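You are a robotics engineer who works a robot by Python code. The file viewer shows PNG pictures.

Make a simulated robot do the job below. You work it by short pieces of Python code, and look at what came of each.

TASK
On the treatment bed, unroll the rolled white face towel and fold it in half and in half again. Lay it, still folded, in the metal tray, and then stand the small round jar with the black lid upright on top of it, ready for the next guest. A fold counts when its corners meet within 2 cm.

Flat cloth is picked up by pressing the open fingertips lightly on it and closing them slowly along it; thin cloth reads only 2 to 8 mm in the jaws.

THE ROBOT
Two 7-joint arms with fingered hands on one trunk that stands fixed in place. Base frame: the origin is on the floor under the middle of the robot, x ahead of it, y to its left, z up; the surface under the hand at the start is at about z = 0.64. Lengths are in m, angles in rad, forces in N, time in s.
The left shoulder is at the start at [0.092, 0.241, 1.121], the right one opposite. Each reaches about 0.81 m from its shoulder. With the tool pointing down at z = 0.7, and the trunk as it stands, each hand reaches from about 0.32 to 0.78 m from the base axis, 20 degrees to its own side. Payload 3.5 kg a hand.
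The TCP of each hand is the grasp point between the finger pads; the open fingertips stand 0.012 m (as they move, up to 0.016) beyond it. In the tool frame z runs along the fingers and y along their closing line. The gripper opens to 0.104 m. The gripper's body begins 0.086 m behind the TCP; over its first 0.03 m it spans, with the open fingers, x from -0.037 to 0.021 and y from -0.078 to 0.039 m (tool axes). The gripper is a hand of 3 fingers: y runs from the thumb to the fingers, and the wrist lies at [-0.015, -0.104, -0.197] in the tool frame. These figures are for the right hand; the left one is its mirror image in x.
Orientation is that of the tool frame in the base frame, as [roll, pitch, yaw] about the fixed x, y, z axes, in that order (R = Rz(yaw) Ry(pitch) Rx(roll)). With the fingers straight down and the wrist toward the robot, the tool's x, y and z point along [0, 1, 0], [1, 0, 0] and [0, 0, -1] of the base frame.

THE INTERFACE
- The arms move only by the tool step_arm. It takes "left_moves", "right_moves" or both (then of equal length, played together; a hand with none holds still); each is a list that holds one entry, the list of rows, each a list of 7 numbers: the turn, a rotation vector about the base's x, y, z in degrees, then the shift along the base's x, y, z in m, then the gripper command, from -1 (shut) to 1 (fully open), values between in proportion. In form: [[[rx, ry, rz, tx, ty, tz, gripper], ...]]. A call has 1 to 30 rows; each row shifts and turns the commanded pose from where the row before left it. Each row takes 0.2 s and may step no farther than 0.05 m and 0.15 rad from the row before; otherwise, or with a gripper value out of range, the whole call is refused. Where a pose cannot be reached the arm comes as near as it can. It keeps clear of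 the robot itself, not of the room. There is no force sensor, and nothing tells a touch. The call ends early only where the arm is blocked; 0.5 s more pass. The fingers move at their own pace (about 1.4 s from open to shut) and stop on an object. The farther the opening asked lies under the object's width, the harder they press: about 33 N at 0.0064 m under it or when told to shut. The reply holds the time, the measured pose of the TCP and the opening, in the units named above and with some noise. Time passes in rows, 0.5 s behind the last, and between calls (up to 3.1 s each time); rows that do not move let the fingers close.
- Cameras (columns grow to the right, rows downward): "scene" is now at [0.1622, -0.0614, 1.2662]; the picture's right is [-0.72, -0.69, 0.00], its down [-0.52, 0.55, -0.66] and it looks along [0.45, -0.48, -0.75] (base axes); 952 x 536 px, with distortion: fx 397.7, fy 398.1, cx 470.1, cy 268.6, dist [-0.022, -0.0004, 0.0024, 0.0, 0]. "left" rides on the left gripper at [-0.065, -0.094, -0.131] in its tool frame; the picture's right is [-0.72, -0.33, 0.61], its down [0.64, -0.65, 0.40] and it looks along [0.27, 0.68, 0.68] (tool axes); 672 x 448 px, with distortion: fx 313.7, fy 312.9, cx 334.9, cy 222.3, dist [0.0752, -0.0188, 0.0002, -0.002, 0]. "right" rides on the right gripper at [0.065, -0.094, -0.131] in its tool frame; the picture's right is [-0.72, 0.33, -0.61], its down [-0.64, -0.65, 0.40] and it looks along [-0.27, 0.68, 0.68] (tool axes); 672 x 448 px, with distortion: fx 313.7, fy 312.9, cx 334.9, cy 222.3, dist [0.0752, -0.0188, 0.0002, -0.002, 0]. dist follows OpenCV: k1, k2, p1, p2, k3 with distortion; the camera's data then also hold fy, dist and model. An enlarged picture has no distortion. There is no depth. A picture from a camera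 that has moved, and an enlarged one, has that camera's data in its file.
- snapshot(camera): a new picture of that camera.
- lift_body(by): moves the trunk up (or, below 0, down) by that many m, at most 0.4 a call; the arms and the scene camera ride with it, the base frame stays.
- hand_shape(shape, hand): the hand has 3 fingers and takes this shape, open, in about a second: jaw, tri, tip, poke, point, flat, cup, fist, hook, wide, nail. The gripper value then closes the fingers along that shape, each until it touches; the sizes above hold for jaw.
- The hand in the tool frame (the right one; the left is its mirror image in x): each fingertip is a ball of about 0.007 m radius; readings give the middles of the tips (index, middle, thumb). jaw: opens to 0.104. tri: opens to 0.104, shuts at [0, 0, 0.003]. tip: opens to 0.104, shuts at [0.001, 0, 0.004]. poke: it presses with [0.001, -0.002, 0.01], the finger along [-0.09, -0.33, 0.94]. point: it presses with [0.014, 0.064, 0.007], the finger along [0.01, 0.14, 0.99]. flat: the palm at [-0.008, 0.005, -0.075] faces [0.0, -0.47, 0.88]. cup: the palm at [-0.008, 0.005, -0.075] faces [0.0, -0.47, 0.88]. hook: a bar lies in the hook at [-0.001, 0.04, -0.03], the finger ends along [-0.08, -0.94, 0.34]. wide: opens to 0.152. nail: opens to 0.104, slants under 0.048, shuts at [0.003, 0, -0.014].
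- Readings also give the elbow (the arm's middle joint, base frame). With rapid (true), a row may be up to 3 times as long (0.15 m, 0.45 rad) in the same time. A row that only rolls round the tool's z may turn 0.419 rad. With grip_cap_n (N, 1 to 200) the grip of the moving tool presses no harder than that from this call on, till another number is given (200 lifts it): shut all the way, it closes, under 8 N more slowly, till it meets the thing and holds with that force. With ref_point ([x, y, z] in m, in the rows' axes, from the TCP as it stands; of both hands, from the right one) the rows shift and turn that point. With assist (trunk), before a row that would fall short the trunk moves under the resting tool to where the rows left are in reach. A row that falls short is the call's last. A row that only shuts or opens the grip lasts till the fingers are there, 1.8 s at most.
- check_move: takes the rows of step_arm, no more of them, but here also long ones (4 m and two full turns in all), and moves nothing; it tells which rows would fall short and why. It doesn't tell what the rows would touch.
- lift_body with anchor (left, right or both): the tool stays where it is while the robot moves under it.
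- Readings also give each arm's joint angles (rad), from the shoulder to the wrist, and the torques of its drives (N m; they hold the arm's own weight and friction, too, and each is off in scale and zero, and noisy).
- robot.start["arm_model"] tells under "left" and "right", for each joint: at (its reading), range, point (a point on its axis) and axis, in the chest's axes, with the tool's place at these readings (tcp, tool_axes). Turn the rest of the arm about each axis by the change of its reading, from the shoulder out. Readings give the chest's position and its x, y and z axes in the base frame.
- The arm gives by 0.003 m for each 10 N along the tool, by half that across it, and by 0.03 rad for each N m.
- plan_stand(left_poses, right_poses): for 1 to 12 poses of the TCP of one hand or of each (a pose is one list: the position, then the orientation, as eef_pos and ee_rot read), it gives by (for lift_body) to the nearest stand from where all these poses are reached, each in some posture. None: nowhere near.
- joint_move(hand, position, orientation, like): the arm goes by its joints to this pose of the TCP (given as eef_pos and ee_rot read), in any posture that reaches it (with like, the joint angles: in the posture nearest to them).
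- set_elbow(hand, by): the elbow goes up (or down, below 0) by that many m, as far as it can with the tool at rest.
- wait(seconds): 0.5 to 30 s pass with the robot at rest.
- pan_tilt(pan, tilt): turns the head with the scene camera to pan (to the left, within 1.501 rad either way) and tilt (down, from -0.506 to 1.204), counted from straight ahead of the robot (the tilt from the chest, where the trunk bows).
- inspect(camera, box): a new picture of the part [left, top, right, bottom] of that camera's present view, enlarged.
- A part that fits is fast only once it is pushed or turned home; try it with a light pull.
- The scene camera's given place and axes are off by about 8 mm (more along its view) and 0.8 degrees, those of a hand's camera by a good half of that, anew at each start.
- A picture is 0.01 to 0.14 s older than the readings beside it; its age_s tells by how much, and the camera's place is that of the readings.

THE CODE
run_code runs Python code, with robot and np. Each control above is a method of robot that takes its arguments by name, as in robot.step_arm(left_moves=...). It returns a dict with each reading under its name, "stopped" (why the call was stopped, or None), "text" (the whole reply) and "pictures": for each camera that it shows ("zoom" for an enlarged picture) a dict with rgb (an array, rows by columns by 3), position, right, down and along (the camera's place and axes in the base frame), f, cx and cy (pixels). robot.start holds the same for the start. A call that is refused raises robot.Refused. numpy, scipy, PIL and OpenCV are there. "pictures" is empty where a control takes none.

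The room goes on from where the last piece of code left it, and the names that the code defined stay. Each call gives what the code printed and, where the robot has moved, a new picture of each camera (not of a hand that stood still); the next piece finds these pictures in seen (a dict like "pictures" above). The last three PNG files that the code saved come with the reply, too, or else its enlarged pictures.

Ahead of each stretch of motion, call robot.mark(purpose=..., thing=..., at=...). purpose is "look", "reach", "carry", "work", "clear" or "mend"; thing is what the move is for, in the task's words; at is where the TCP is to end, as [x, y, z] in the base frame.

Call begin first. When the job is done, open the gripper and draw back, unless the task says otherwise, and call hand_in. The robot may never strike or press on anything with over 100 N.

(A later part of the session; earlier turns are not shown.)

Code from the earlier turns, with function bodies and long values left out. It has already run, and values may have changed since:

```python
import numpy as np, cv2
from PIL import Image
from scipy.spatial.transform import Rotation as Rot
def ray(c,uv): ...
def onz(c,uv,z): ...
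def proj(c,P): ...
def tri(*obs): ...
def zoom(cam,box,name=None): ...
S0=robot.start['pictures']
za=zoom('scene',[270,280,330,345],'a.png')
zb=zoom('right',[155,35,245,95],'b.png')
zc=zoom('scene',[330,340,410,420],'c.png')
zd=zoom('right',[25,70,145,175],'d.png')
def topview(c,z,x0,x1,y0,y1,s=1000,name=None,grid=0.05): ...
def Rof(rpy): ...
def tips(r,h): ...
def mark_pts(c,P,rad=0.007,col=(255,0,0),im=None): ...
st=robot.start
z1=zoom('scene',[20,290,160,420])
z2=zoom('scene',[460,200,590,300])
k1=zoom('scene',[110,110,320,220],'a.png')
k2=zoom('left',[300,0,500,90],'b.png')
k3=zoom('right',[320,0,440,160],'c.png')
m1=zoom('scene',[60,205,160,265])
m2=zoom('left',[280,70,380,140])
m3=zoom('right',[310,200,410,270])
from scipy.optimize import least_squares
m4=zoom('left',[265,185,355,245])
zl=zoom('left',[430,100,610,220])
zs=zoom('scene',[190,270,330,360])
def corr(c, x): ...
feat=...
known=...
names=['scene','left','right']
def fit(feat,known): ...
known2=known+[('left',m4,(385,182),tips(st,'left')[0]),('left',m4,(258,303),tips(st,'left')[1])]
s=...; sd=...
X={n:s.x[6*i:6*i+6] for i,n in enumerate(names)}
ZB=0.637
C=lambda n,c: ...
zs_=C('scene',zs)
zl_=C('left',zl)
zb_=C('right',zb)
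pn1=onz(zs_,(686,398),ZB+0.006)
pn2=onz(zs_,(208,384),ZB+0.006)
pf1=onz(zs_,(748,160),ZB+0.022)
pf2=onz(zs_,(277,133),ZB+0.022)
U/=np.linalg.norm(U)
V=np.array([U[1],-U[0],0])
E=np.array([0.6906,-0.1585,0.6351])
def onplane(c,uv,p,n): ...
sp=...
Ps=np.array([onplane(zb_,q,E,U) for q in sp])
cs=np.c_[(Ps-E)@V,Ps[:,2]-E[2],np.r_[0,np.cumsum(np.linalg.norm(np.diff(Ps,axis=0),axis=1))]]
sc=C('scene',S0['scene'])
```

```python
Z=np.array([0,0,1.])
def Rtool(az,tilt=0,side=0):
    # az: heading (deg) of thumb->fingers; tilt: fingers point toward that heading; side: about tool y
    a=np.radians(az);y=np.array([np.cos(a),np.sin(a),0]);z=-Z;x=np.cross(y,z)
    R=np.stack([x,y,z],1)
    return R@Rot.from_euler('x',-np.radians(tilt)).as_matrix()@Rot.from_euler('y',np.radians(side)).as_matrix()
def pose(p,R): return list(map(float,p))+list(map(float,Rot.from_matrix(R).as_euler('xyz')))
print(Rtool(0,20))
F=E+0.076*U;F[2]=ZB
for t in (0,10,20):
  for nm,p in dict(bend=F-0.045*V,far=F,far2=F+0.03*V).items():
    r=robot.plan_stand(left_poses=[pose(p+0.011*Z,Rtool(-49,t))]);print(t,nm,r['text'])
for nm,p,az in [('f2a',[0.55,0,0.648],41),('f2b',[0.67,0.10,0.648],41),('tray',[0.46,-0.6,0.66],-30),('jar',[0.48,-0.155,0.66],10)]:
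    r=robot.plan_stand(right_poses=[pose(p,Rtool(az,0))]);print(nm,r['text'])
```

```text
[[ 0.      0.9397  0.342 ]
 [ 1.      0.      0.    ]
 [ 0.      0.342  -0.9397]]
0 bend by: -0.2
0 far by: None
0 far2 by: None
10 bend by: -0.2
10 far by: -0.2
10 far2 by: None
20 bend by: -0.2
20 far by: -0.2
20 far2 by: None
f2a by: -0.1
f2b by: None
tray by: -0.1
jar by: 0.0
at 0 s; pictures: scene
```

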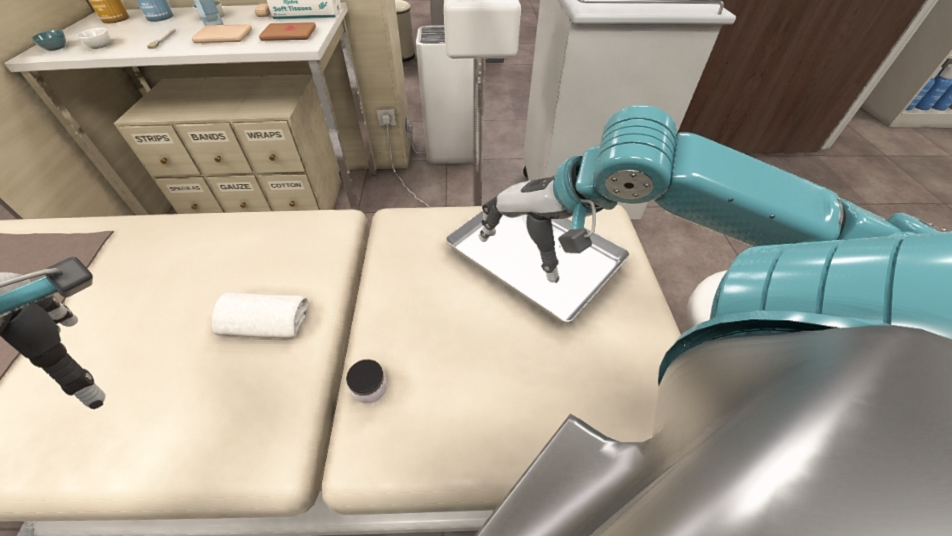

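```python
robot.mark(purpose='reach',thing='rolled white face towel',at=[0.563,0.069,0.733])
r=robot.lift_body(by=-0.2,anchor='right'); print(r['text'])
robot.mark(purpose='look',thing='rolled white face towel',at=[float(a) for a in r['left_eef_pos']])
r=robot.pan_tilt(pan=-0.25,tilt=0.55); print(r['text'])
last=r
```

```text
clock: 1.0
left_eef_pos: [0.5622, 0.0698, 0.9235]
left_ee_rot: [-3.141, -0.001, 1.573]
left_opening: 0.1037
left_shape: jaw
left_fingertips: [[-0.006, 0.0583, 0.0031], [0.0108, 0.0591, 0.0044], [0.0004, -0.0589, 0.0029]]
left_joint angles: [1.257, 0.279, -0.885, 1.854, 0.499, -1.869, 0.976]
left_joint torques: [12.24, -0.5, 5.77, 2.01, -0.33, 0.5, -0.31]
left_elbow: [0.3598, 0.3029, 0.9722]
right_eef_pos: [0.3708, -0.3836, 0.8683]
right_ee_rot: [-3.14, -0.001, 1.571]
right_opening: 0.1037
right_shape: jaw
right_fingertips: [[0.0059, 0.0578, 0.0023], [-0.0112, 0.0594, 0.0041], [0.0006, -0.0584, 0.0025]]
right_joint angles: [-0.511, 1.023, 0.775, 2.512, 0.99, -1.307, 0.513]
right_joint torques: [2.18, 7.27, 4.63, 1.19, -0.3, 0.62, 0.04]
right_elbow: [0.018, -0.5064, 0.9871]
right hand out of reach, approached as far as the arm can: row 1
trunk travel left (down, up): [-0.207, 0.548]
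chest position: [0.0767, 0.0001, 1.1129]
chest axes: [[0.9767, 0.0, -0.2147], [0.0, 1.0, 0.0], [0.2147, 0.0, 0.9767]]
head pan, tilt: [-0.808, 0.853]
clock: 2.3
left_eef_pos: [0.5618, 0.0698, 0.9232]
left_ee_rot: [-3.141, -0.001, 1.573]
left_opening: 0.1037
left_shape: jaw
left_fingertips: [[-0.006, 0.0583, 0.0031], [0.0108, 0.0591, 0.0044], [0.0004, -0.0589, 0.0029]]
left_joint angles: [1.257, 0.279, -0.885, 1.854, 0.499, -1.868, 0.974]
left_joint torques: [12.41, 0.02, 5.89, 2.18, -0.34, 0.43, -0.28]
left_elbow: [0.3611, 0.3031, 0.9748]
right_eef_pos: [0.3705, -0.3836, 0.868]
right_ee_rot: [-3.139, -0.001, 1.571]
right_opening: 0.1037
right_shape: jaw
right_fingertips: [[0.0059, 0.0578, 0.0023], [-0.0112, 0.0594, 0.0041], [0.0006, -0.0584, 0.0025]]
right_joint angles: [-0.511, 1.023, 0.773, 2.51, 0.988, -1.307, 0.513]
right_joint torques: [2.11, 6.57, 4.97, 1.46, -0.2, 0.5, 0.02]
right_elbow: [0.018, -0.5064, 0.9871]
trunk travel left (down, up): [-0.207, 0.548]
chest position: [0.0763, 0.0001, 1.113]
chest axes: [[0.9768, 0.0, -0.2142], [0.0, 1.0, 0.0], [0.2142, 0.0, 0.9768]]
head pan, tilt: [-0.251, 0.55]
at 2 s; pictures: scene, left
```

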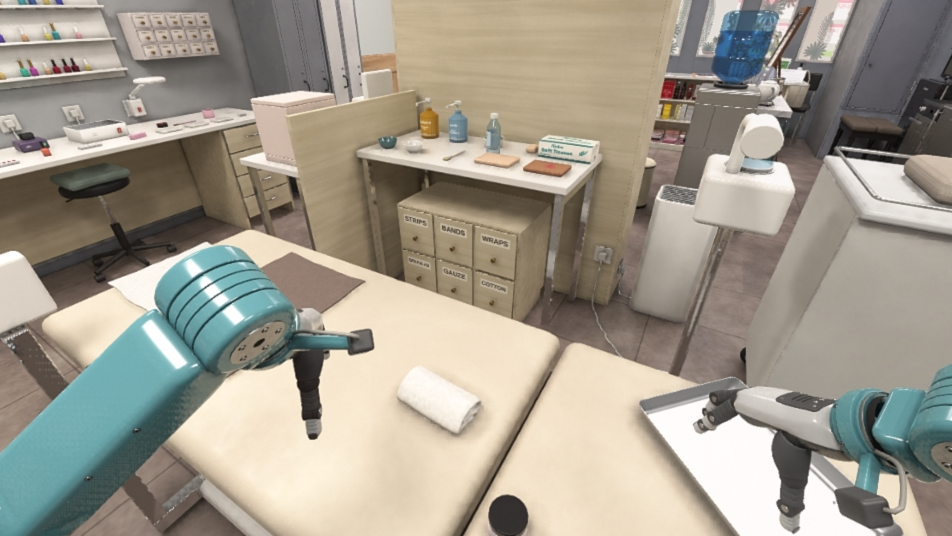

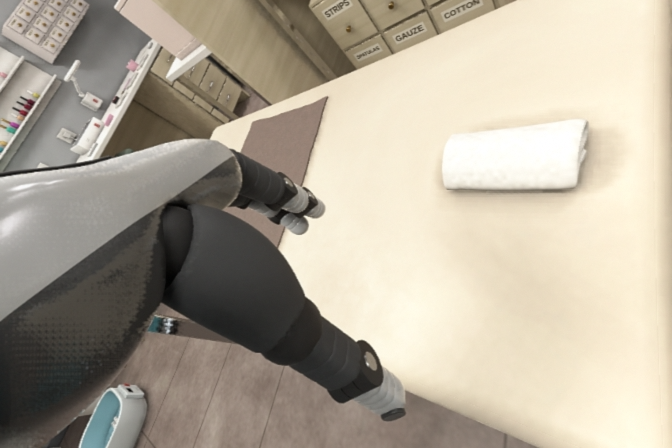

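```python
from scipy.interpolate import CubicSpline, PchipInterpolator
from scipy.spatial.transform import Slerp
CMD={}
def sync(r,hands=('left','right')):
    for h in hands:
        g=CMD[h][2] if h in CMD else 1.0
        CMD[h]=(np.array(r[h+'_eef_pos']),Rof(r[h+'_ee_rot']),g)
sync(last)
def G(o): return float(np.clip(o/0.052-1,-1,1))
def samples(h,wps,n=None,v=0.03,w=0.10,ease=True,start=None):
    # wps: list of (p,R,g); smooth path from the commanded pose
    W=[start or CMD[h]]+[(np.array(p,float),R,g) for p,R,g in wps]
    P=np.array([a[0] for a in W]);Rs=Rot.from_matrix([a[1] for a in W]);Gs=np.array([a[2] for a in W])
    d=np.maximum(np.linalg.norm(np.diff(P,axis=0),axis=1)/v,(Rs[1:]*Rs[:-1].inv()).magnitude()/w);d=np.maximum(d,0.3)
    t=np.r_[0,np.cumsum(d)]
    if n is None: n=int(np.ceil(t[-1]*(1.25 if ease else 1)))
    u=np.arange(n+1)/n
    if ease:
        uu=np.linspace(0,1,2001);sp=np.minimum(1,np.minimum(uu,1-uu)/0.2+0.05);c=np.r_[0,np.cumsum((sp[1:]+sp[:-1])/2)];u=np.interp(u,uu,c/c[-1])
    tt=np.clip(u*t[-1],0,t[-1])
    Pp=PchipInterpolator(t,P)(tt) if len(W)>2 else P[0]+np.outer(tt/t[-1],P[1]-P[0])
    Rr=Slerp(t,Rs)(tt).as_matrix();gg=np.interp(tt,t,Gs)
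    return [(Pp[i],Rr[i],float(gg[i])) for i in range(1,n+1)]
def rows(h,S):
    p,R,g=CMD[h];out=[]
    for q,Q,gg in S:
        out.append(list(map(float,np.degrees(Rot.from_matrix(Q@R.T).as_rotvec())))+list(map(float,q-p))+[float(np.clip(gg,-1,1))]);p,R=q,Q
    return out
def check(**k):
    n=max(len(S) for S in k.values())
    idx=np.unique(np.round(np.linspace(0,n-1,min(n,30))).astype(int))
    r=robot.check_move(**{h+'_moves':[rows(h,[S[i] for i in idx])] for h,S in k.items()});print(r['text']);return r
def report(r,hands):
    for h in hands:
        p,R,g=CMD[h]
        print(h,'pos',np.array(r[h+'_eef_pos']),'err mm',np.round(1000*(np.array(r[h+'_eef_pos'])-p),1),'rot err',np.round(np.degrees(Rot.from_matrix(Rof(r[h+'_ee_rot'])@R.T).as_rotvec()),1),'open',r[h+'_opening'],'\n   q',r[h+'_joint angles'],'tau',r[h+'_joint torques'],'elbow',r[h+'_elbow'])
    print('t',r['clock'],'stopped',r['stopped'],'chest',r['chest position'],[l for l in r['text'].split('\n') if 'reach' in l or 'block' in l])
def go(extra={},**k):
    global last
    n=max(len(S) for S in k.values())
    for i in range(0,n,30):
        r=robot.step_arm(**{h+'_moves':[rows(h,S[i:i+30])] for h,S in k.items()},**extra);last=r
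        for h,S in k.items(): CMD[h]=S[i:i+30][-1]
        if r['stopped'] or 'out of reach' in r['text']:
            print('SHORT',r['text']);report(r,k);sync(r,k);return r
    report(r,k);return r
def L(p): return [float(a) for a in p]
pl=F-0.10*V; pl[2]=0.925
SL=samples('left',[(pl,Rtool(-49,15),G(0.056))],n=12)
SR=samples('right',[([0.54,-0.32,0.97],Rtool(35,0),1.0)],n=12)
print(pl);check(left=SL,right=SR);
```

```text
[ 0.682  -0.0332  0.925 ]
every row is in reach
left fingertips at the last pose, as now bent (base frame): [[0.716, -0.081, 0.936], [0.73, -0.071, 0.935], [0.646, 0.008, 0.907]]
right fingertips at the last pose, as now bent (base frame): [[0.583, -0.282, 0.967], [0.594, -0.295, 0.966], [0.491, -0.354, 0.968]]
at 2 s; pictures: scene
```

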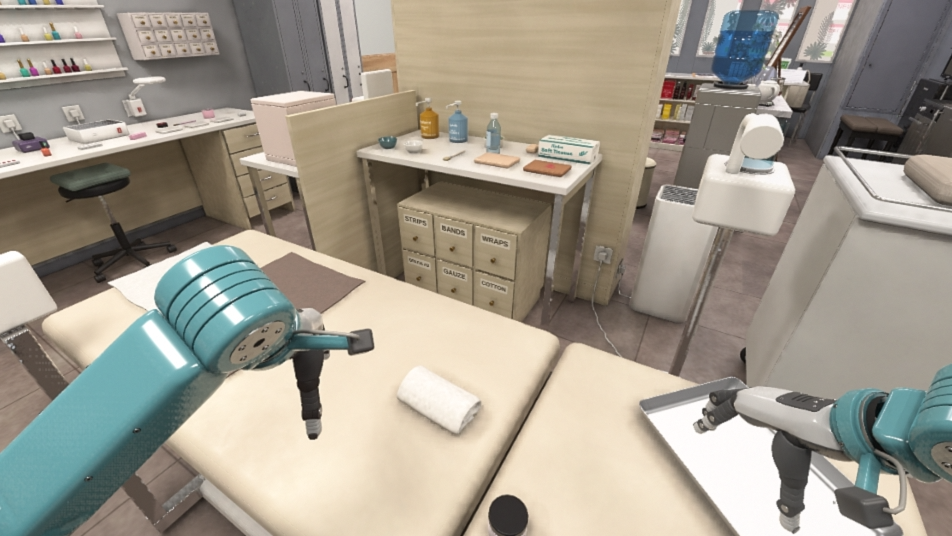

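```python
robot.mark(purpose='reach',thing='rolled white face towel',at=[0.682,-0.033,0.735])
r=go(left=SL,right=SR)
PH=[r['pictures']]
r=robot.lift_body(by=-0.19); print(r['text']); last=r; sync(r)
```

```text
left pos [ 0.6823 -0.0334  0.9255] err mm [ 0.3 -0.2  0.5] rot err [ 0.1 -0.1 -0. ] open 0.0526 
   q [1.379, 0.11, -0.843, 1.133, 0.979, -1.033, -0.134] tau [14.4, -0.33, 5.07, 3.58, 0.21, 0.85, -0.22] elbow [0.3795, 0.251, 1.0077]
right pos [ 0.5396 -0.3199  0.9713] err mm [-0.4  0.1  1.3] rot err [-0.2 -0.1 -0.2] open 0.1037 
   q [-0.51, 2.012, 0.695, 1.826, 1.941, -0.775, -0.12] tau [10.3, 6.02, 6.19, -1.45, 0.03, 0.66, 0.06] elbow [0.2121, -0.5051, 1.2024]
t 5.2 stopped None chest [0.0763, 0.0001, 1.113] []
clock: 8.2
left_eef_pos: [0.6836, -0.0353, 0.7335]
left_ee_rot: [2.879, -0.003, 0.717]
left_opening: 0.0552
left_shape: jaw
left_fingertips: [[-0.0061, 0.0349, 0.0039], [0.0109, 0.0349, 0.0042], [-0.0005, -0.0352, 0.0033]]
left_joint angles: [1.388, 0.14, -0.695, 1.62, 0.738, -1.292, 0.047]
left_joint torques: [12.74, -1.09, 4.97, 3.28, 0.16, 0.84, -0.28]
left_elbow: [0.4325, 0.2655, 0.7513]
right_eef_pos: [0.54, -0.3198, 0.7797]
right_ee_rot: [3.139, 0.005, 2.187]
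right_opening: 0.1037
right_shape: jaw
right_fingertips: [[0.0059, 0.0578, 0.0023], [-0.0112, 0.0594, 0.0041], [0.0006, -0.0584, 0.0025]]
right_joint angles: [0.108, 1.719, 0.497, 2.152, 1.737, -0.962, 0.037]
right_joint torques: [6.42, 9.39, 6.04, -1.32, 0.14, 0.59, 0.0]
right_elbow: [0.2238, -0.5377, 0.9632]
trunk travel left (down, up): [-0.017, 0.738]
chest position: [0.1611, -0.0008, 0.9251]
chest axes: [[0.8939, 0.0, -0.4482], [0.0, 1.0, 0.0001], [0.4482, -0.0001, 0.8939]]
head pan, tilt: [-0.251, 0.55]
at 8 s; pictures: scene, right, left
```

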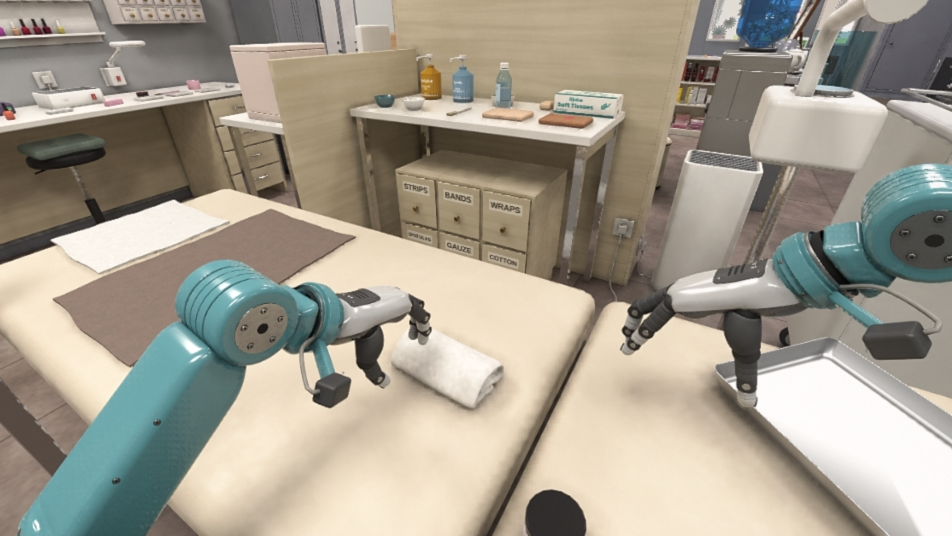

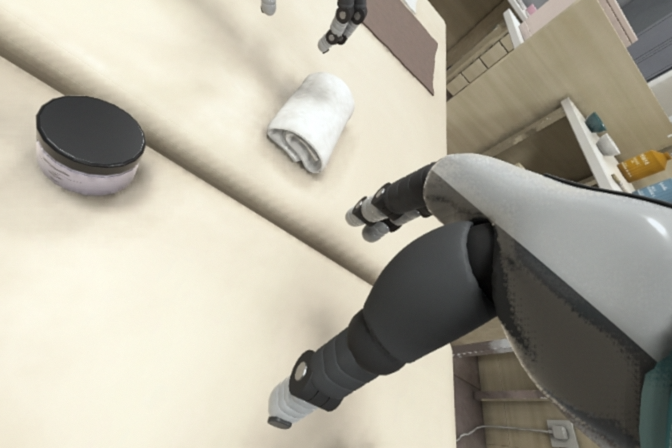

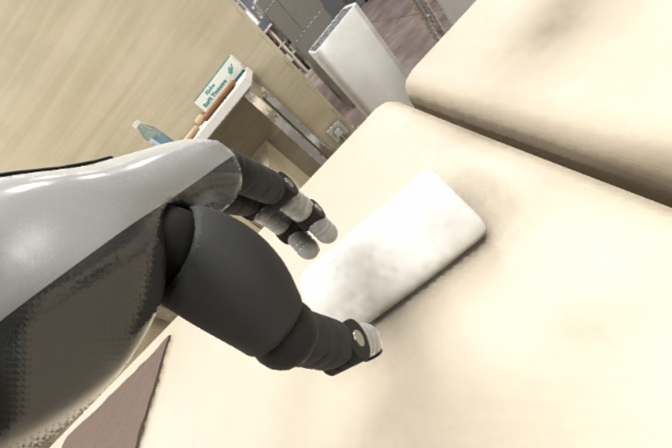

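```python
S1=dict(seen); st1=last
print({k:v for k,v in S1['scene'].items() if k!='rgb'})
n1=zoom('scene',[440,345,530,415],'a.png')
n2=zoom('right',[255,105,345,185],'b.png')
n3=zoom('left',[400,160,520,260],'c.png')
print(proj(C('scene',n1),E),proj(C('right',n2),E))
```

```text
{'position': array([ 0.3132, -0.0246,  1.0826]), 'right': array([-0.2486, -0.9686,  0.    ]), 'down': array([-0.5069,  0.1301, -0.8521]), 'along': array([ 0.8254, -0.2118, -0.5234]), 'f': 397.7, 'cx': 470.1, 'cy': 268.6, 'fy': 398.1, 'dist': array([-0.022 , -0.0004,  0.0024,  0.    ,  0.    ]), 'model': 'radial', 'age_s': 0.049}
[[530.208  323.5464]] [[311.9068 321.1646]]
at 8 s; pictures: a.png, b.png, c.png
```

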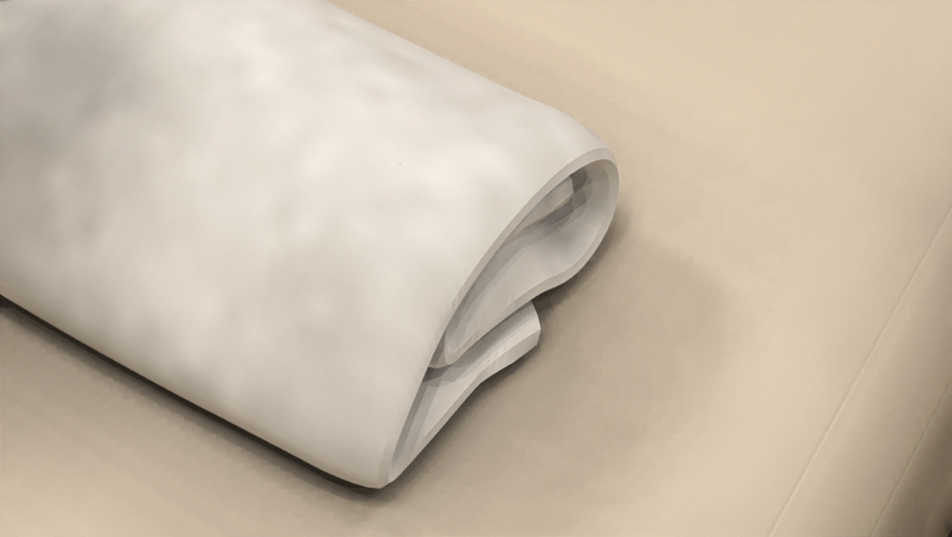

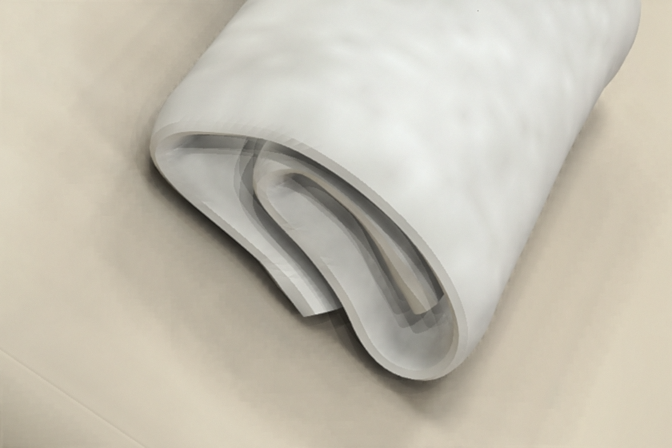

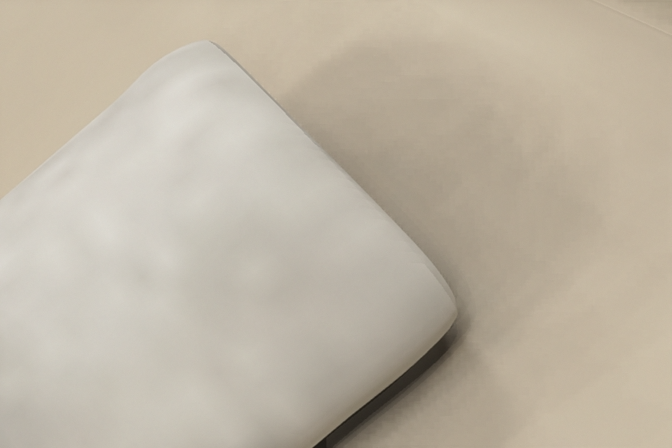

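```python
n4=zoom('scene',[390,165,550,275],'a.png')
n5=zoom('scene',[320,215,470,400]);Image.fromarray(mark_pts(C('scene',n5),tips(st1,'left'))).save('b.png')
n6=zoom('right',[230,0,380,100]);Image.fromarray(mark_pts(C('right',n6),tips(st1,'left'))).save('c.png')
print(proj(C('scene',n5),tips(st1,'left')),proj(C('right',n6),tips(st1,'left')))
```

```text
[[559.1828 361.4263]
 [530.7037 347.8625]
 [447.657  478.5934]] [[404.9555 180.9916]
 [423.2057 159.3943]
 [161.5443  19.9884]]
at 8 s; pictures: a.png, b.png, c.png
```

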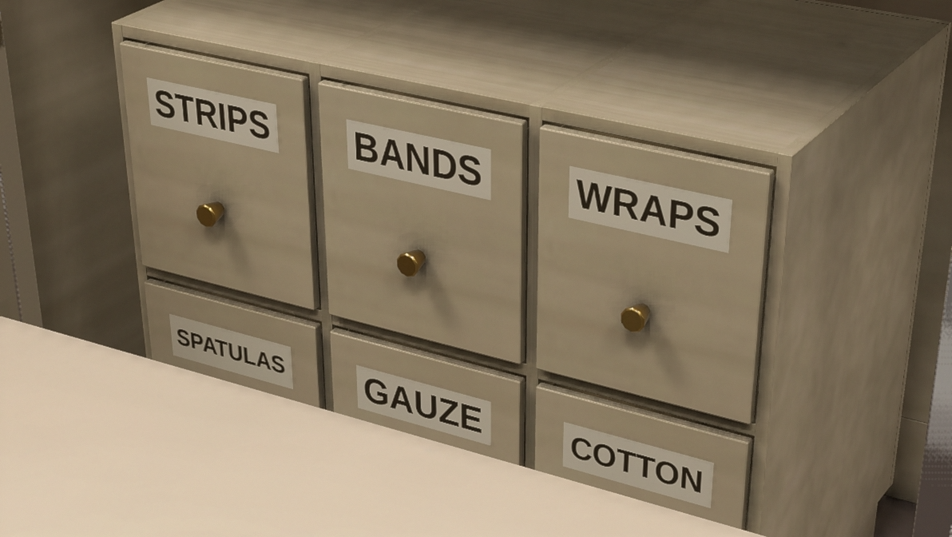

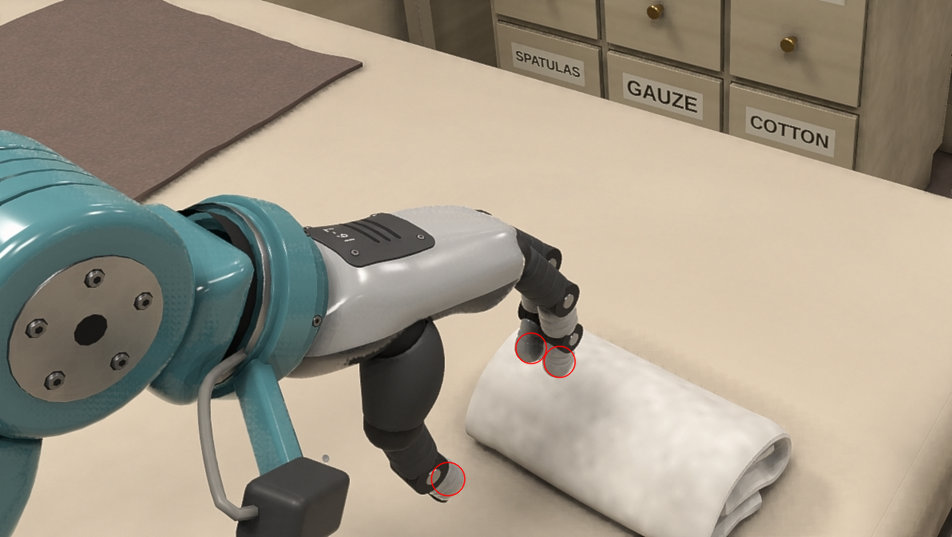

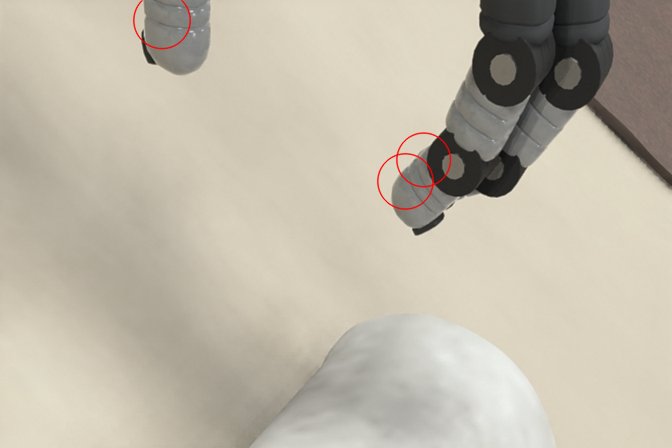

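```python
f2=[list(f) for f in feat]
f2[0].append(('scene',n4,(210,213)));f2[1].append(('scene',n4,(411,263)));f2[2].append(('scene',n4,(635,317)))
f2[3].append(('scene',n4,(792,156)));f2[4].append(('scene',n4,(111,23)));f2[5].append(('scene',n4,(564,422)));f2[6].append(('scene',n4,(711,508)))
f2[7].append(('scene',n4,(170,314)));f2[8].append(('scene',n4,(490,445)));f2[9].append(('scene',n5,(362,66)))
f2[10]+= [('scene',n1,(539,345)),('right',n2,(305,316))]
kn3=known[:5]+[('scene',n5,(559,362),tips(st1,'left')[0]),('scene',n5,(531,348),tips(st1,'left')[1]),('scene',n5,(447,481),tips(st1,'left')[2]),
   ('right',n6,(417,201),tips(st1,'left')[0]),('right',n6,(180,43),tips(st1,'left')[2])]+known2[5:]
s,sd=fit(f2,kn3)
print(s.x[:18].reshape(3,6));print(np.c_[s.x[18:].reshape(-1,3),sd[18:].reshape(-1,3)][-4:]);print(np.round(s.fun,1))
print(tri(*[(C(n,c),uv) for n,c,uv in f2[10] if n=='scene']),tri(*[(C(n,c),uv) for n,c,uv in f2[9] if n=='scene']))
```

```text
[[ 0.0018 -0.0015 -0.0096  0.0009  0.0052  0.0057]
 [ 0.003   0.0036 -0.0018 -0.0006 -0.0004  0.0118]
 [-0.0031 -0.0022 -0.0051  0.0024 -0.0071 -0.0059]]
[[ 1.2293  0.0262  0.6403  0.0174  0.0017  0.0093]
 [ 0.6823 -0.1574  0.6416  0.0012  0.0005  0.0013]
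 [ 0.6135 -0.4694  0.6707  0.0043  0.0026  0.0046]
 [ 0.4773 -0.1539  0.6853  0.0012  0.0007  0.0018]]
[ 0.1 -0.5  0.2  0.  -0.1 -0.1 -0.3  0.4  0.4 -0.2  0.   0.2 -0.1 -0.1 -0.3 -0.2  0.3 -0.2 -0.1 -0.  -0.2 -0.  -0.6  1.   1.7 -0.2 -0.1  1.   0.
  0.1 -0.2  0.2  0.3 -0.2  0.2 -0.  -0.1 -0.1 -0.1 -0.  -0.1  0.   0.3 -0.5  0.  -0.6 -1.4  0.5 -0.6 -0.5  0.7 -0.2 -0.5  0.4  0.3 -0.3 -0.   0.3
 -0.2 -0.3 -0.  -0.6 -1.   0.4 -0.2 -0.1 -0.2  0.1  0.1 -0.2 -0.   0.2  0.9  0.4  0.6  1.3  0.2  1.5 -0.4 -2.4  0.1 -0.9  0.  -0.5 -0.3  0.1  0.3
  0.5  0.2 -0.2 -1.1  1.3 -1.3 -0.3  1.1  0.9  1.   0.8 -0.1  0.3 -0.1  0.2 -0.3  0.3 -0.  -0.4 -0.8 -0.8 -1.4 -1.1 -0.1  0.5  0.3  1.1 -0.2 -1.1
  0.4 -1.3  0.4 -0.4 -1.1  0.1  0.6  0.7  1.2  1.4 -0.4 -0.1 -0.1  2.4 -1.3 -0.9 -1.   0.5 -1.4 -1.2]
(array([ 0.6829, -0.1572,  0.6407]), [0.0019, 0.0019]) (array([1.2418, 0.0267, 0.6363]), [0.0003, 0.0003])
at 8 s; pictures: none, as the robot has not moved
```

```python
X={n:s.x[6*i:6*i+6] for i,n in enumerate(names)}; ZB=0.640
E=s.x[18+30:18+33].copy()
n1_=C('scene',n1);n2_=C('right',n2);n3_=C('left',n3);n5_=C('scene',n5)
print('inner end',tri((n1_,(571,180)),(n2_,(421,314))))
print('near tip',tri((n1_,(380,486)),(n2_,(152,150)),(n3_,(457,312))))
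pn1=onz(n1_,(380,486),ZB+0.008);pn2=onz(n5_,(468,432),ZB+0.008);print(pn1,pn2,np.linalg.norm(pn2-pn1),np.degrees(np.arctan2(*(pn2-pn1)[[1,0]])))
U=(pn2-pn1);U[2]=0;U/=np.linalg.norm(U);V=np.array([U[1],-U[0],0])
sp2=[(305,316),(268,270),(215,222),(172,188),(154,155),(165,130),(210,125),(270,131),(330,163),(390,215),(440,275),(464,330),(452,366),(415,378),(378,355),(343,305),(305,260),(268,218),(255,185),(272,163),(310,172),(360,222),(400,275),(423,312)]
for c,spx,pp in((C('right',zb),sp,E+0.004*U),(n2_,sp2,E+0.004*U)):
    Ps=np.array([onplane(c,q,pp,U) for q in spx])
    cs=np.c_[(Ps-E)@V,Ps[:,2]-ZB,np.r_[0,np.cumsum(np.linalg.norm(np.diff(Ps,axis=0),axis=1))]];print(np.round(cs.T*1000).astype(int))
print((pn1-E)@U,(pn1-E)@V,(pn2-E)@U)
```

```text
inner end (array([ 0.6992, -0.169 ,  0.6606]), [0.0014, 0.0014])
near tip (array([ 0.654 , -0.1186,  0.6455]), [0.0005, 0.001, 0.001])
[ 0.6519 -0.1185  0.648 ] [ 0.763  -0.0212  0.648 ] 0.14769873919448587 41.18971212368781
[[  1 -15 -31 -42 -47 -47 -40 -29 -16  -1  14  27  31  26  17   5 -10 -21 -26 -25 -16  -1  10  18]
 [ -1   4   3   4   7  15  24  33  38  38  34  25  14   4   4  11  14  16  21  29  32  29  24  21]
 [  0  16  33  44  49  57  68  83  97 112 127 143 154 166 175 189 204 215 222 230 240 254 267 275]]
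[[  1 -12 -28 -39 -46 -48 -41 -31 -18  -1  15  28  33  29  19   5  -8 -20 -26 -27 -20  -5   9  19]
 [ -2   1   2   2   6  14  23  32  36  36  32  24  14   4   2   7  11  13  18  26  30  29  25  21]
 [  0  14  29  41  49  57  68  81  95 112 129 144 155 166 176 190 204 216 224 232 241 255 270 281]]
0.002726660839397532 -0.04937678576902437 0.15042540003388338
at 8 s; pictures: none, as the robot has not moved
```

```python
F=E+0.076*U;F[2]=ZB
AZ=np.degrees(np.arctan2(V[1],V[0]));R15=Rtool(AZ,15)
def tcp(mid,R): return np.array(mid)-0.0035*R[:,2]
CMD['left']=(CMD['left'][0],CMD['left'][1],G(0.056))
p1=tcp(F-0.058*V+0.055*Z,R15);p2=tcp(F-0.056*V+0.019*Z,R15)
SL=samples('left',[(p1,R15,G(0.056)),(p2,R15,G(0.056))],n=9)
r=check(left=SL)
if 'every row' in r['text']:
    robot.mark(purpose='reach',thing='rolled white face towel',at=L(p2))
    r=go(left=SL)
    print(tips(r,'left')-[0,0,ZB])
    zoom('right',[215,35,365,185],'a.png');zoom('scene',[360,310,530,430],'b.png');
```

```text
every row is in reach
left fingertips at the last pose, as now bent (base frame): [[0.72, -0.094, 0.668], [0.733, -0.083, 0.668], [0.68, -0.039, 0.651]]
left pos [ 0.7014 -0.0649  0.6657] err mm [-0.6 -0.4  3.3] rot err [-0.4 -0.1 -0.1] open 0.0559 
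   q [1.347, 0.094, -0.801, 1.424, 0.707, -1.061, 0.003] tau [10.71, -0.41, 3.95, 3.14, 0.1, 0.22, -0.28] elbow [0.4263, 0.2508, 0.7363]
t 10.2 stopped None chest [0.1615, 0.0001, 0.924] []
[[ 0.7196 -0.095   0.0312]
 [ 0.7336 -0.0845  0.0314]
 [ 0.6793 -0.0403  0.0132]]
at 11 s; pictures: scene, left, a.png, b.png
```

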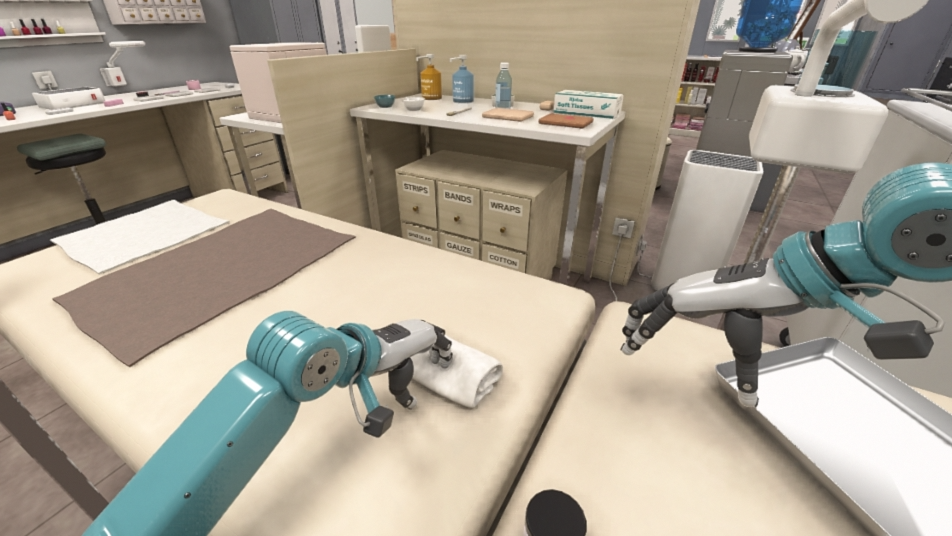

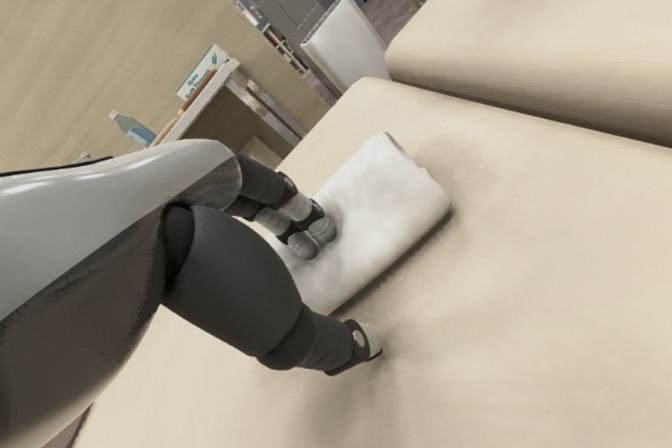

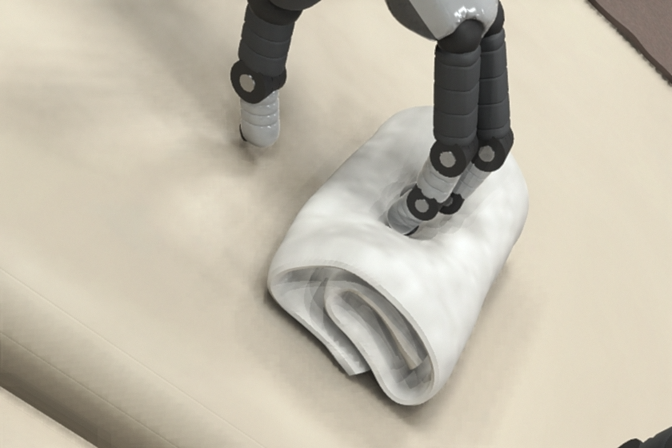

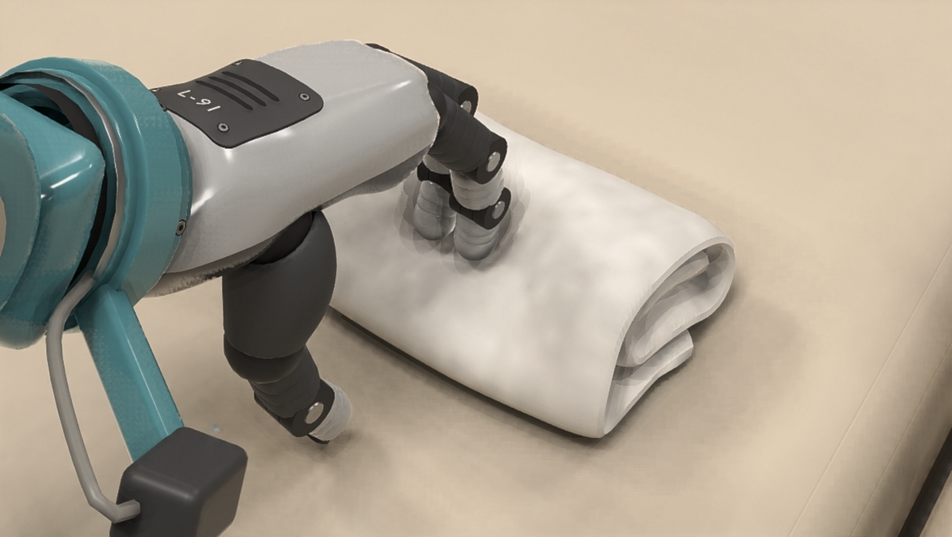

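```python
print(last['left_fingertips'])
p3=tcp(F-0.057*V+0.0165*Z,R15)
SL=samples('left',[(p3,R15,G(0.016))],n=9,ease=False)
robot.mark(purpose='reach',thing='rolled white face towel',at=L(p3))
r=go(left=SL,extra=dict(grip_cap_n=20))
print(tips(r,'left')-[0,0,ZB],r['left_fingertips'])
zoom('right',[215,35,365,185],'a.png');zoom('scene',[360,310,530,430],'b.png');
```

```text
[[-0.0061, 0.0349, 0.0039], [0.0114, 0.0362, 0.004], [-0.0005, -0.0352, 0.0033]]
left pos [ 0.7003 -0.064   0.6624] err mm [-1.1 -0.2  2.5] rot err [-0.4 -0.1 -0.1] open 0.0136 
   q [1.339, 0.099, -0.803, 1.428, 0.705, -1.058, 0.002] tau [11.56, -0.67, 4.16, 3.01, 0.17, 0.2, -0.29] elbow [0.4239, 0.2486, 0.7342]
t 15.1 stopped None chest [0.1615, 0.0001, 0.924] []
[[ 0.7038 -0.077   0.0226]
 [ 0.7168 -0.0663  0.0243]
 [ 0.6967 -0.0611  0.0223]] [[-0.0059, 0.0117, 0.003], [0.0109, 0.0126, 0.0015], [-0.0008, -0.0044, -0.0011]]
at 15 s; pictures: scene, left, a.png, b.png
```

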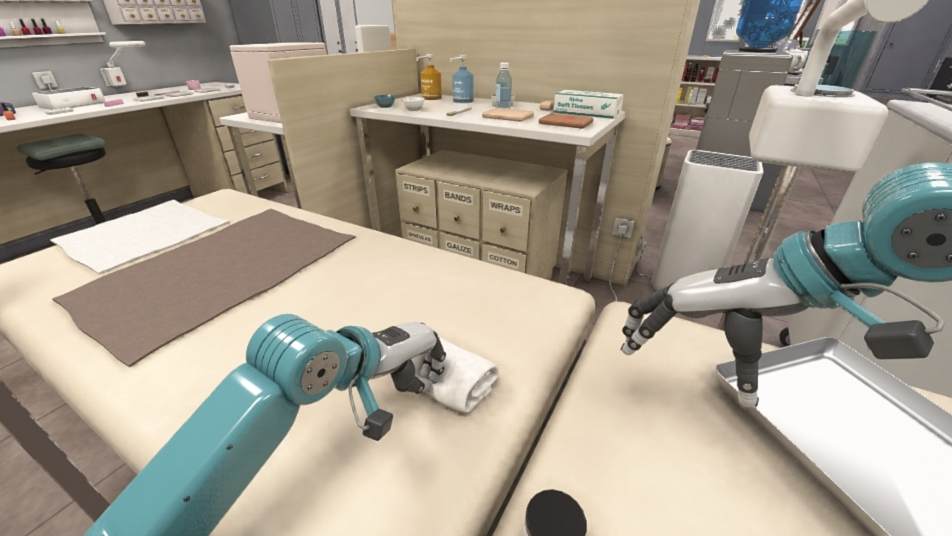

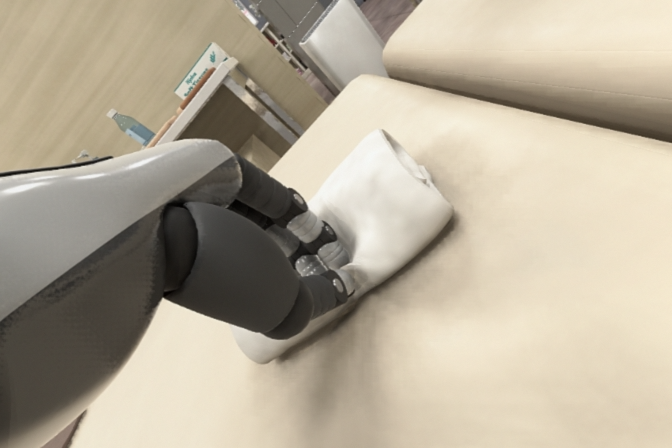

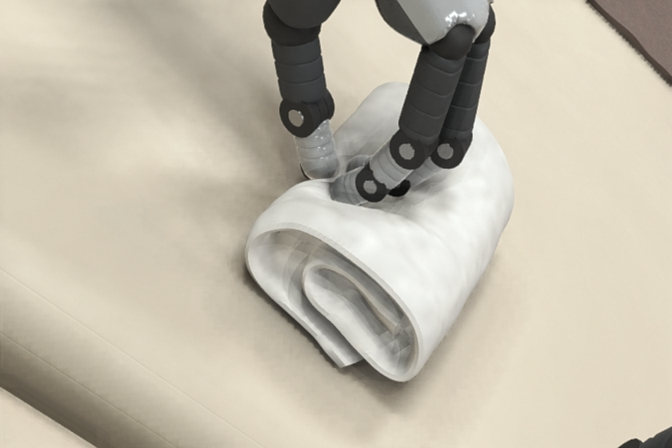

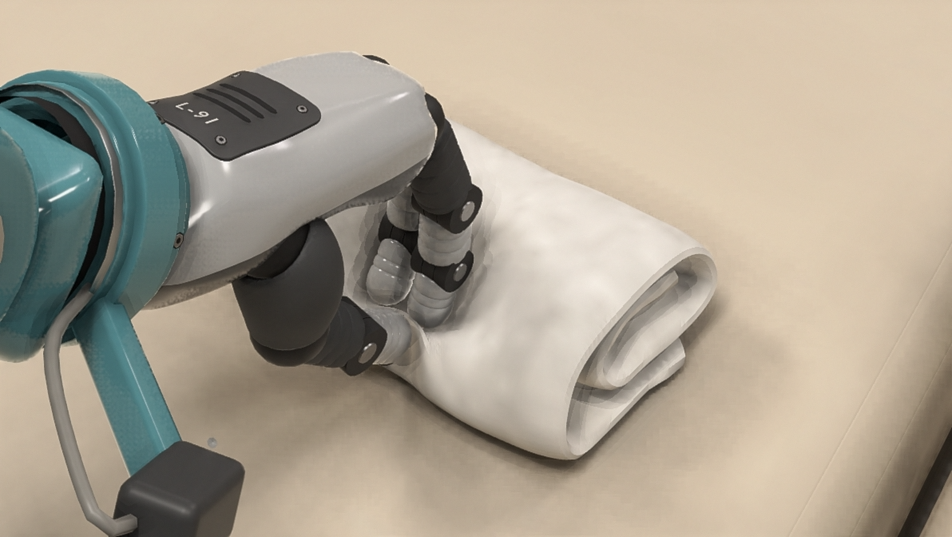

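```python
p,R,g=CMD['left']
S=[(p,R,-1.0)]
R10=Rtool(AZ,12)
S+=samples('left',[(p+0.10*Z+0.012*V-0.008*U,R15,-1.0)],n=8,start=S[-1])
robot.mark(purpose='work',thing='unroll the white face towel',at=L(S[-1][0]))
r=go(left=S)
print(tips(r,'left')-[0,0,ZB],r['left_fingertips'])
zoom('right',[180,0,400,200],'a.png');zoom('scene',[340,250,550,430],'b.png');
```

```text
left pos [ 0.7023 -0.0774  0.7613] err mm [-1.   0.7  1.4] rot err [-0.2  0.1 -0.1] open 0.0043 
   q [1.529, 0.03, -0.75, 1.431, 0.749, -1.251, 0.077] tau [14.03, -1.61, 5.21, 3.28, 0.1, 0.9, -0.26] elbow [0.4536, 0.2292, 0.7836]
t 17.4 stopped None chest [0.1618, -0.0, 0.9239] []
[[ 0.7046 -0.0893  0.1203]
 [ 0.7155 -0.0771  0.1211]
 [ 0.7014 -0.0755  0.119 ]] [[-0.0061, 0.0099, 0.0037], [0.0101, 0.0081, 0.0024], [0.0006, -0.0026, 0.0017]]
at 19 s; pictures: scene, left, a.png, b.png
```

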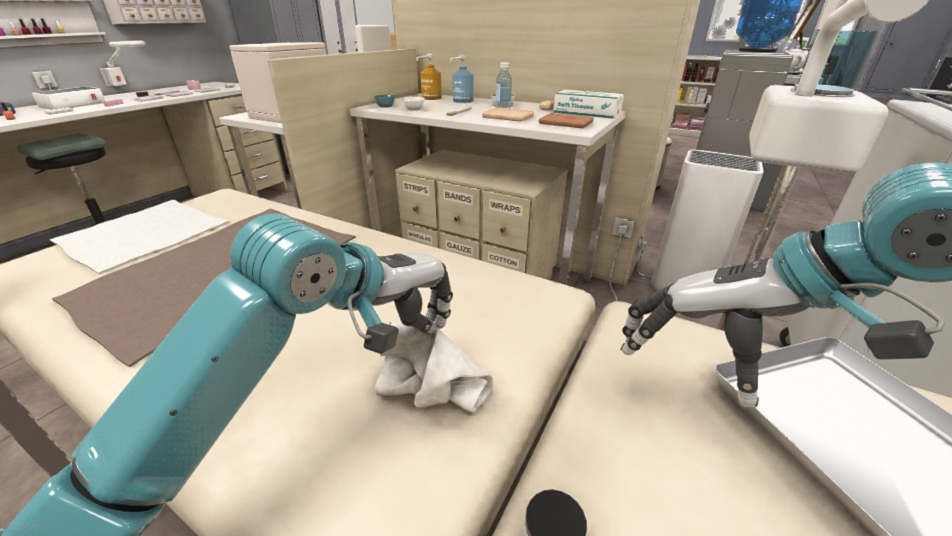

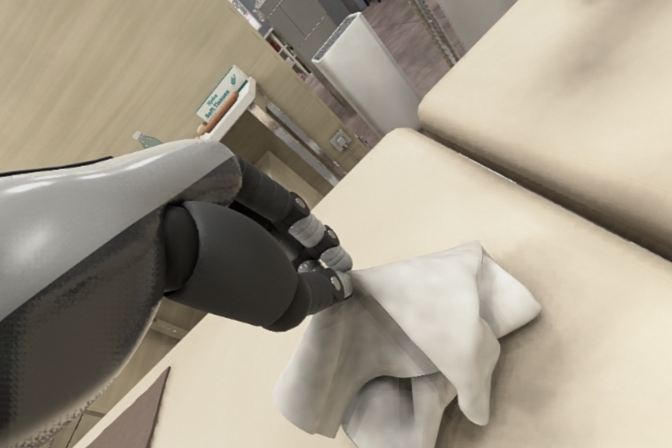

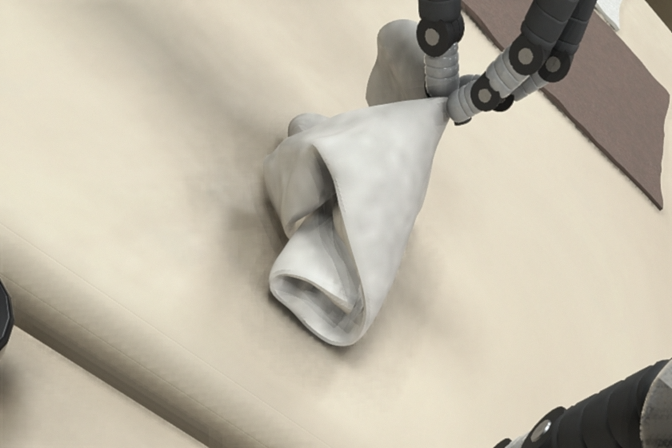

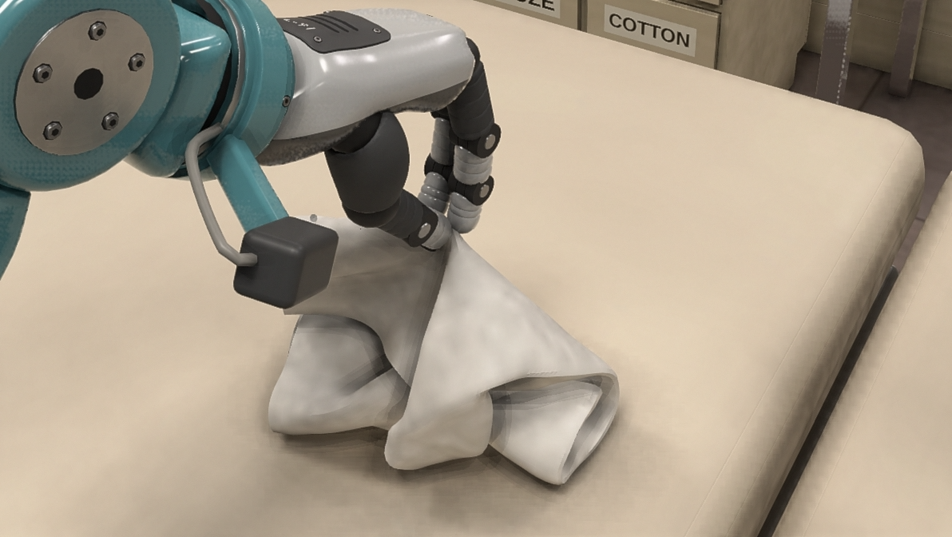

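```python
p,R,g=CMD['left']
S=samples('left',[(p+0.125*Z+0.02*V-0.018*U,R15,-1.0)],n=9)
r=check(left=S)
robot.mark(purpose='work',thing='unroll the white face towel',at=L(S[-1][0]))
r=go(left=S)
print(tips(r,'left')-[0,0,ZB],r['left_fingertips'])
zoom('right',[150,0,420,200],'a.png');zoom('scene',[330,190,560,430],'b.png');
```

```text
every row is in reach
left fingertips at the last pose, as now bent (base frame): [[0.704, -0.115, 0.884], [0.716, -0.103, 0.885], [0.701, -0.101, 0.883]]
left pos [ 0.7022 -0.1039  0.8846] err mm [-0.7  1.1 -0.3] rot err [-0.2  0.1 -0.1] open 0.004 
   q [1.92, -0.01, -0.862, 1.246, 0.984, -1.292, 0.199] tau [14.45, 0.12, 6.34, 2.03, 0.02, 0.87, -0.31] elbow [0.4796, 0.2133, 0.8978]
t 21.5 stopped None chest [0.1629, -0.0007, 0.9228] []
[[ 0.7045 -0.1158  0.2436]
 [ 0.7154 -0.1036  0.2444]
 [ 0.7013 -0.102   0.2423]] [[-0.0061, 0.0099, 0.0037], [0.0101, 0.0081, 0.0024], [0.0006, -0.0026, 0.0017]]
at 23 s; pictures: scene, left, a.png, b.png
```

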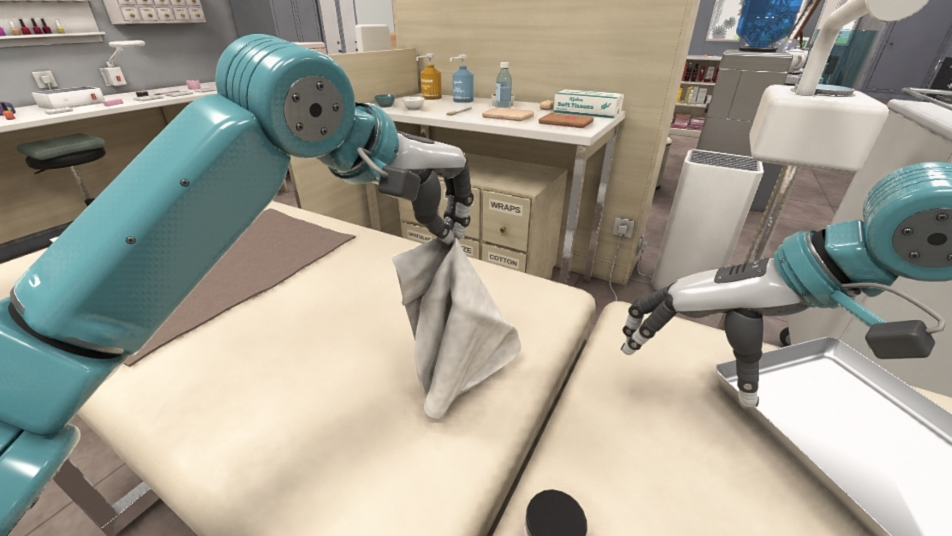

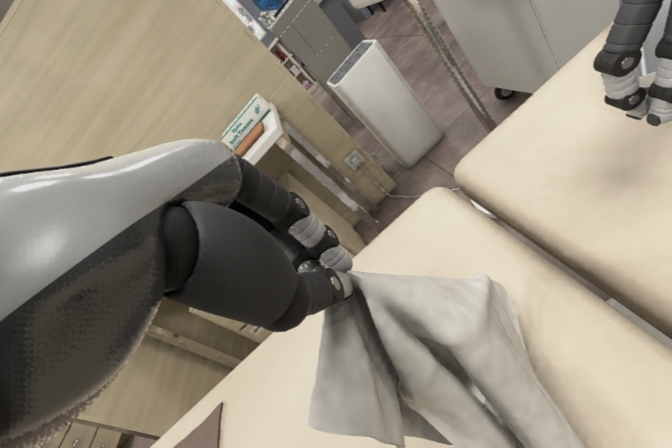

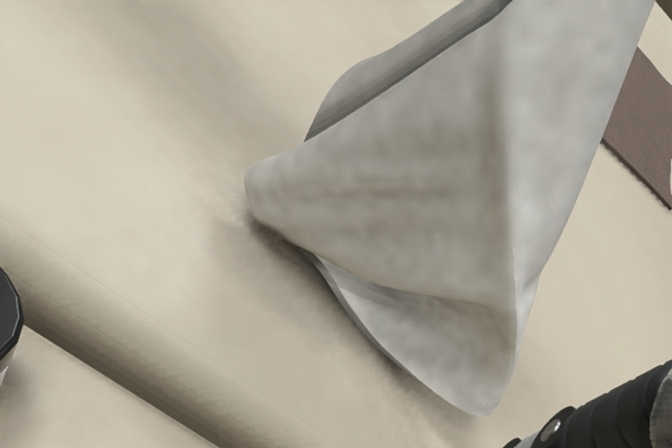

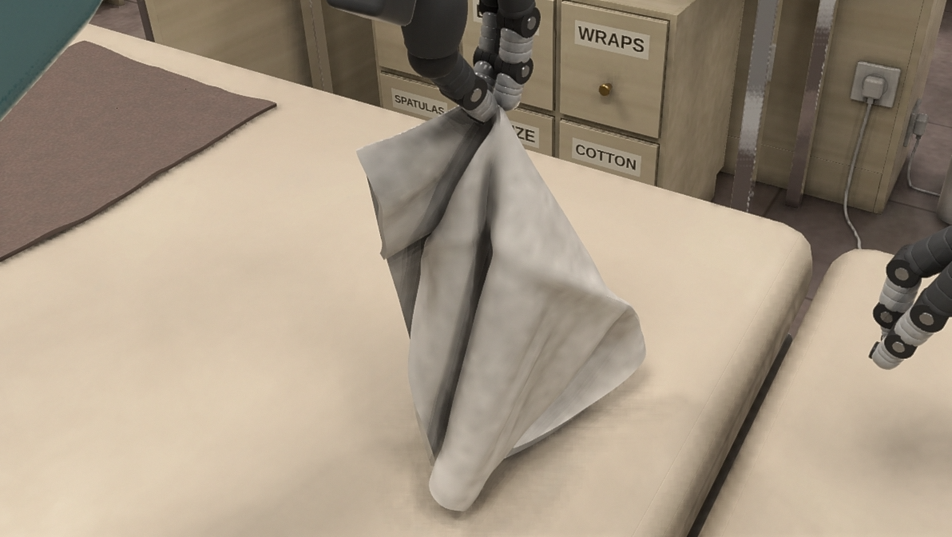

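```python
S2=dict(seen)
a=zoom('scene',[380,230,540,335],'a.png');b=zoom('scene',[380,320,540,425],'b.png');c=zoom('left',[290,250,600,448],'c.png')
```

```text
at 24 s; pictures: a.png, b.png, c.png
```

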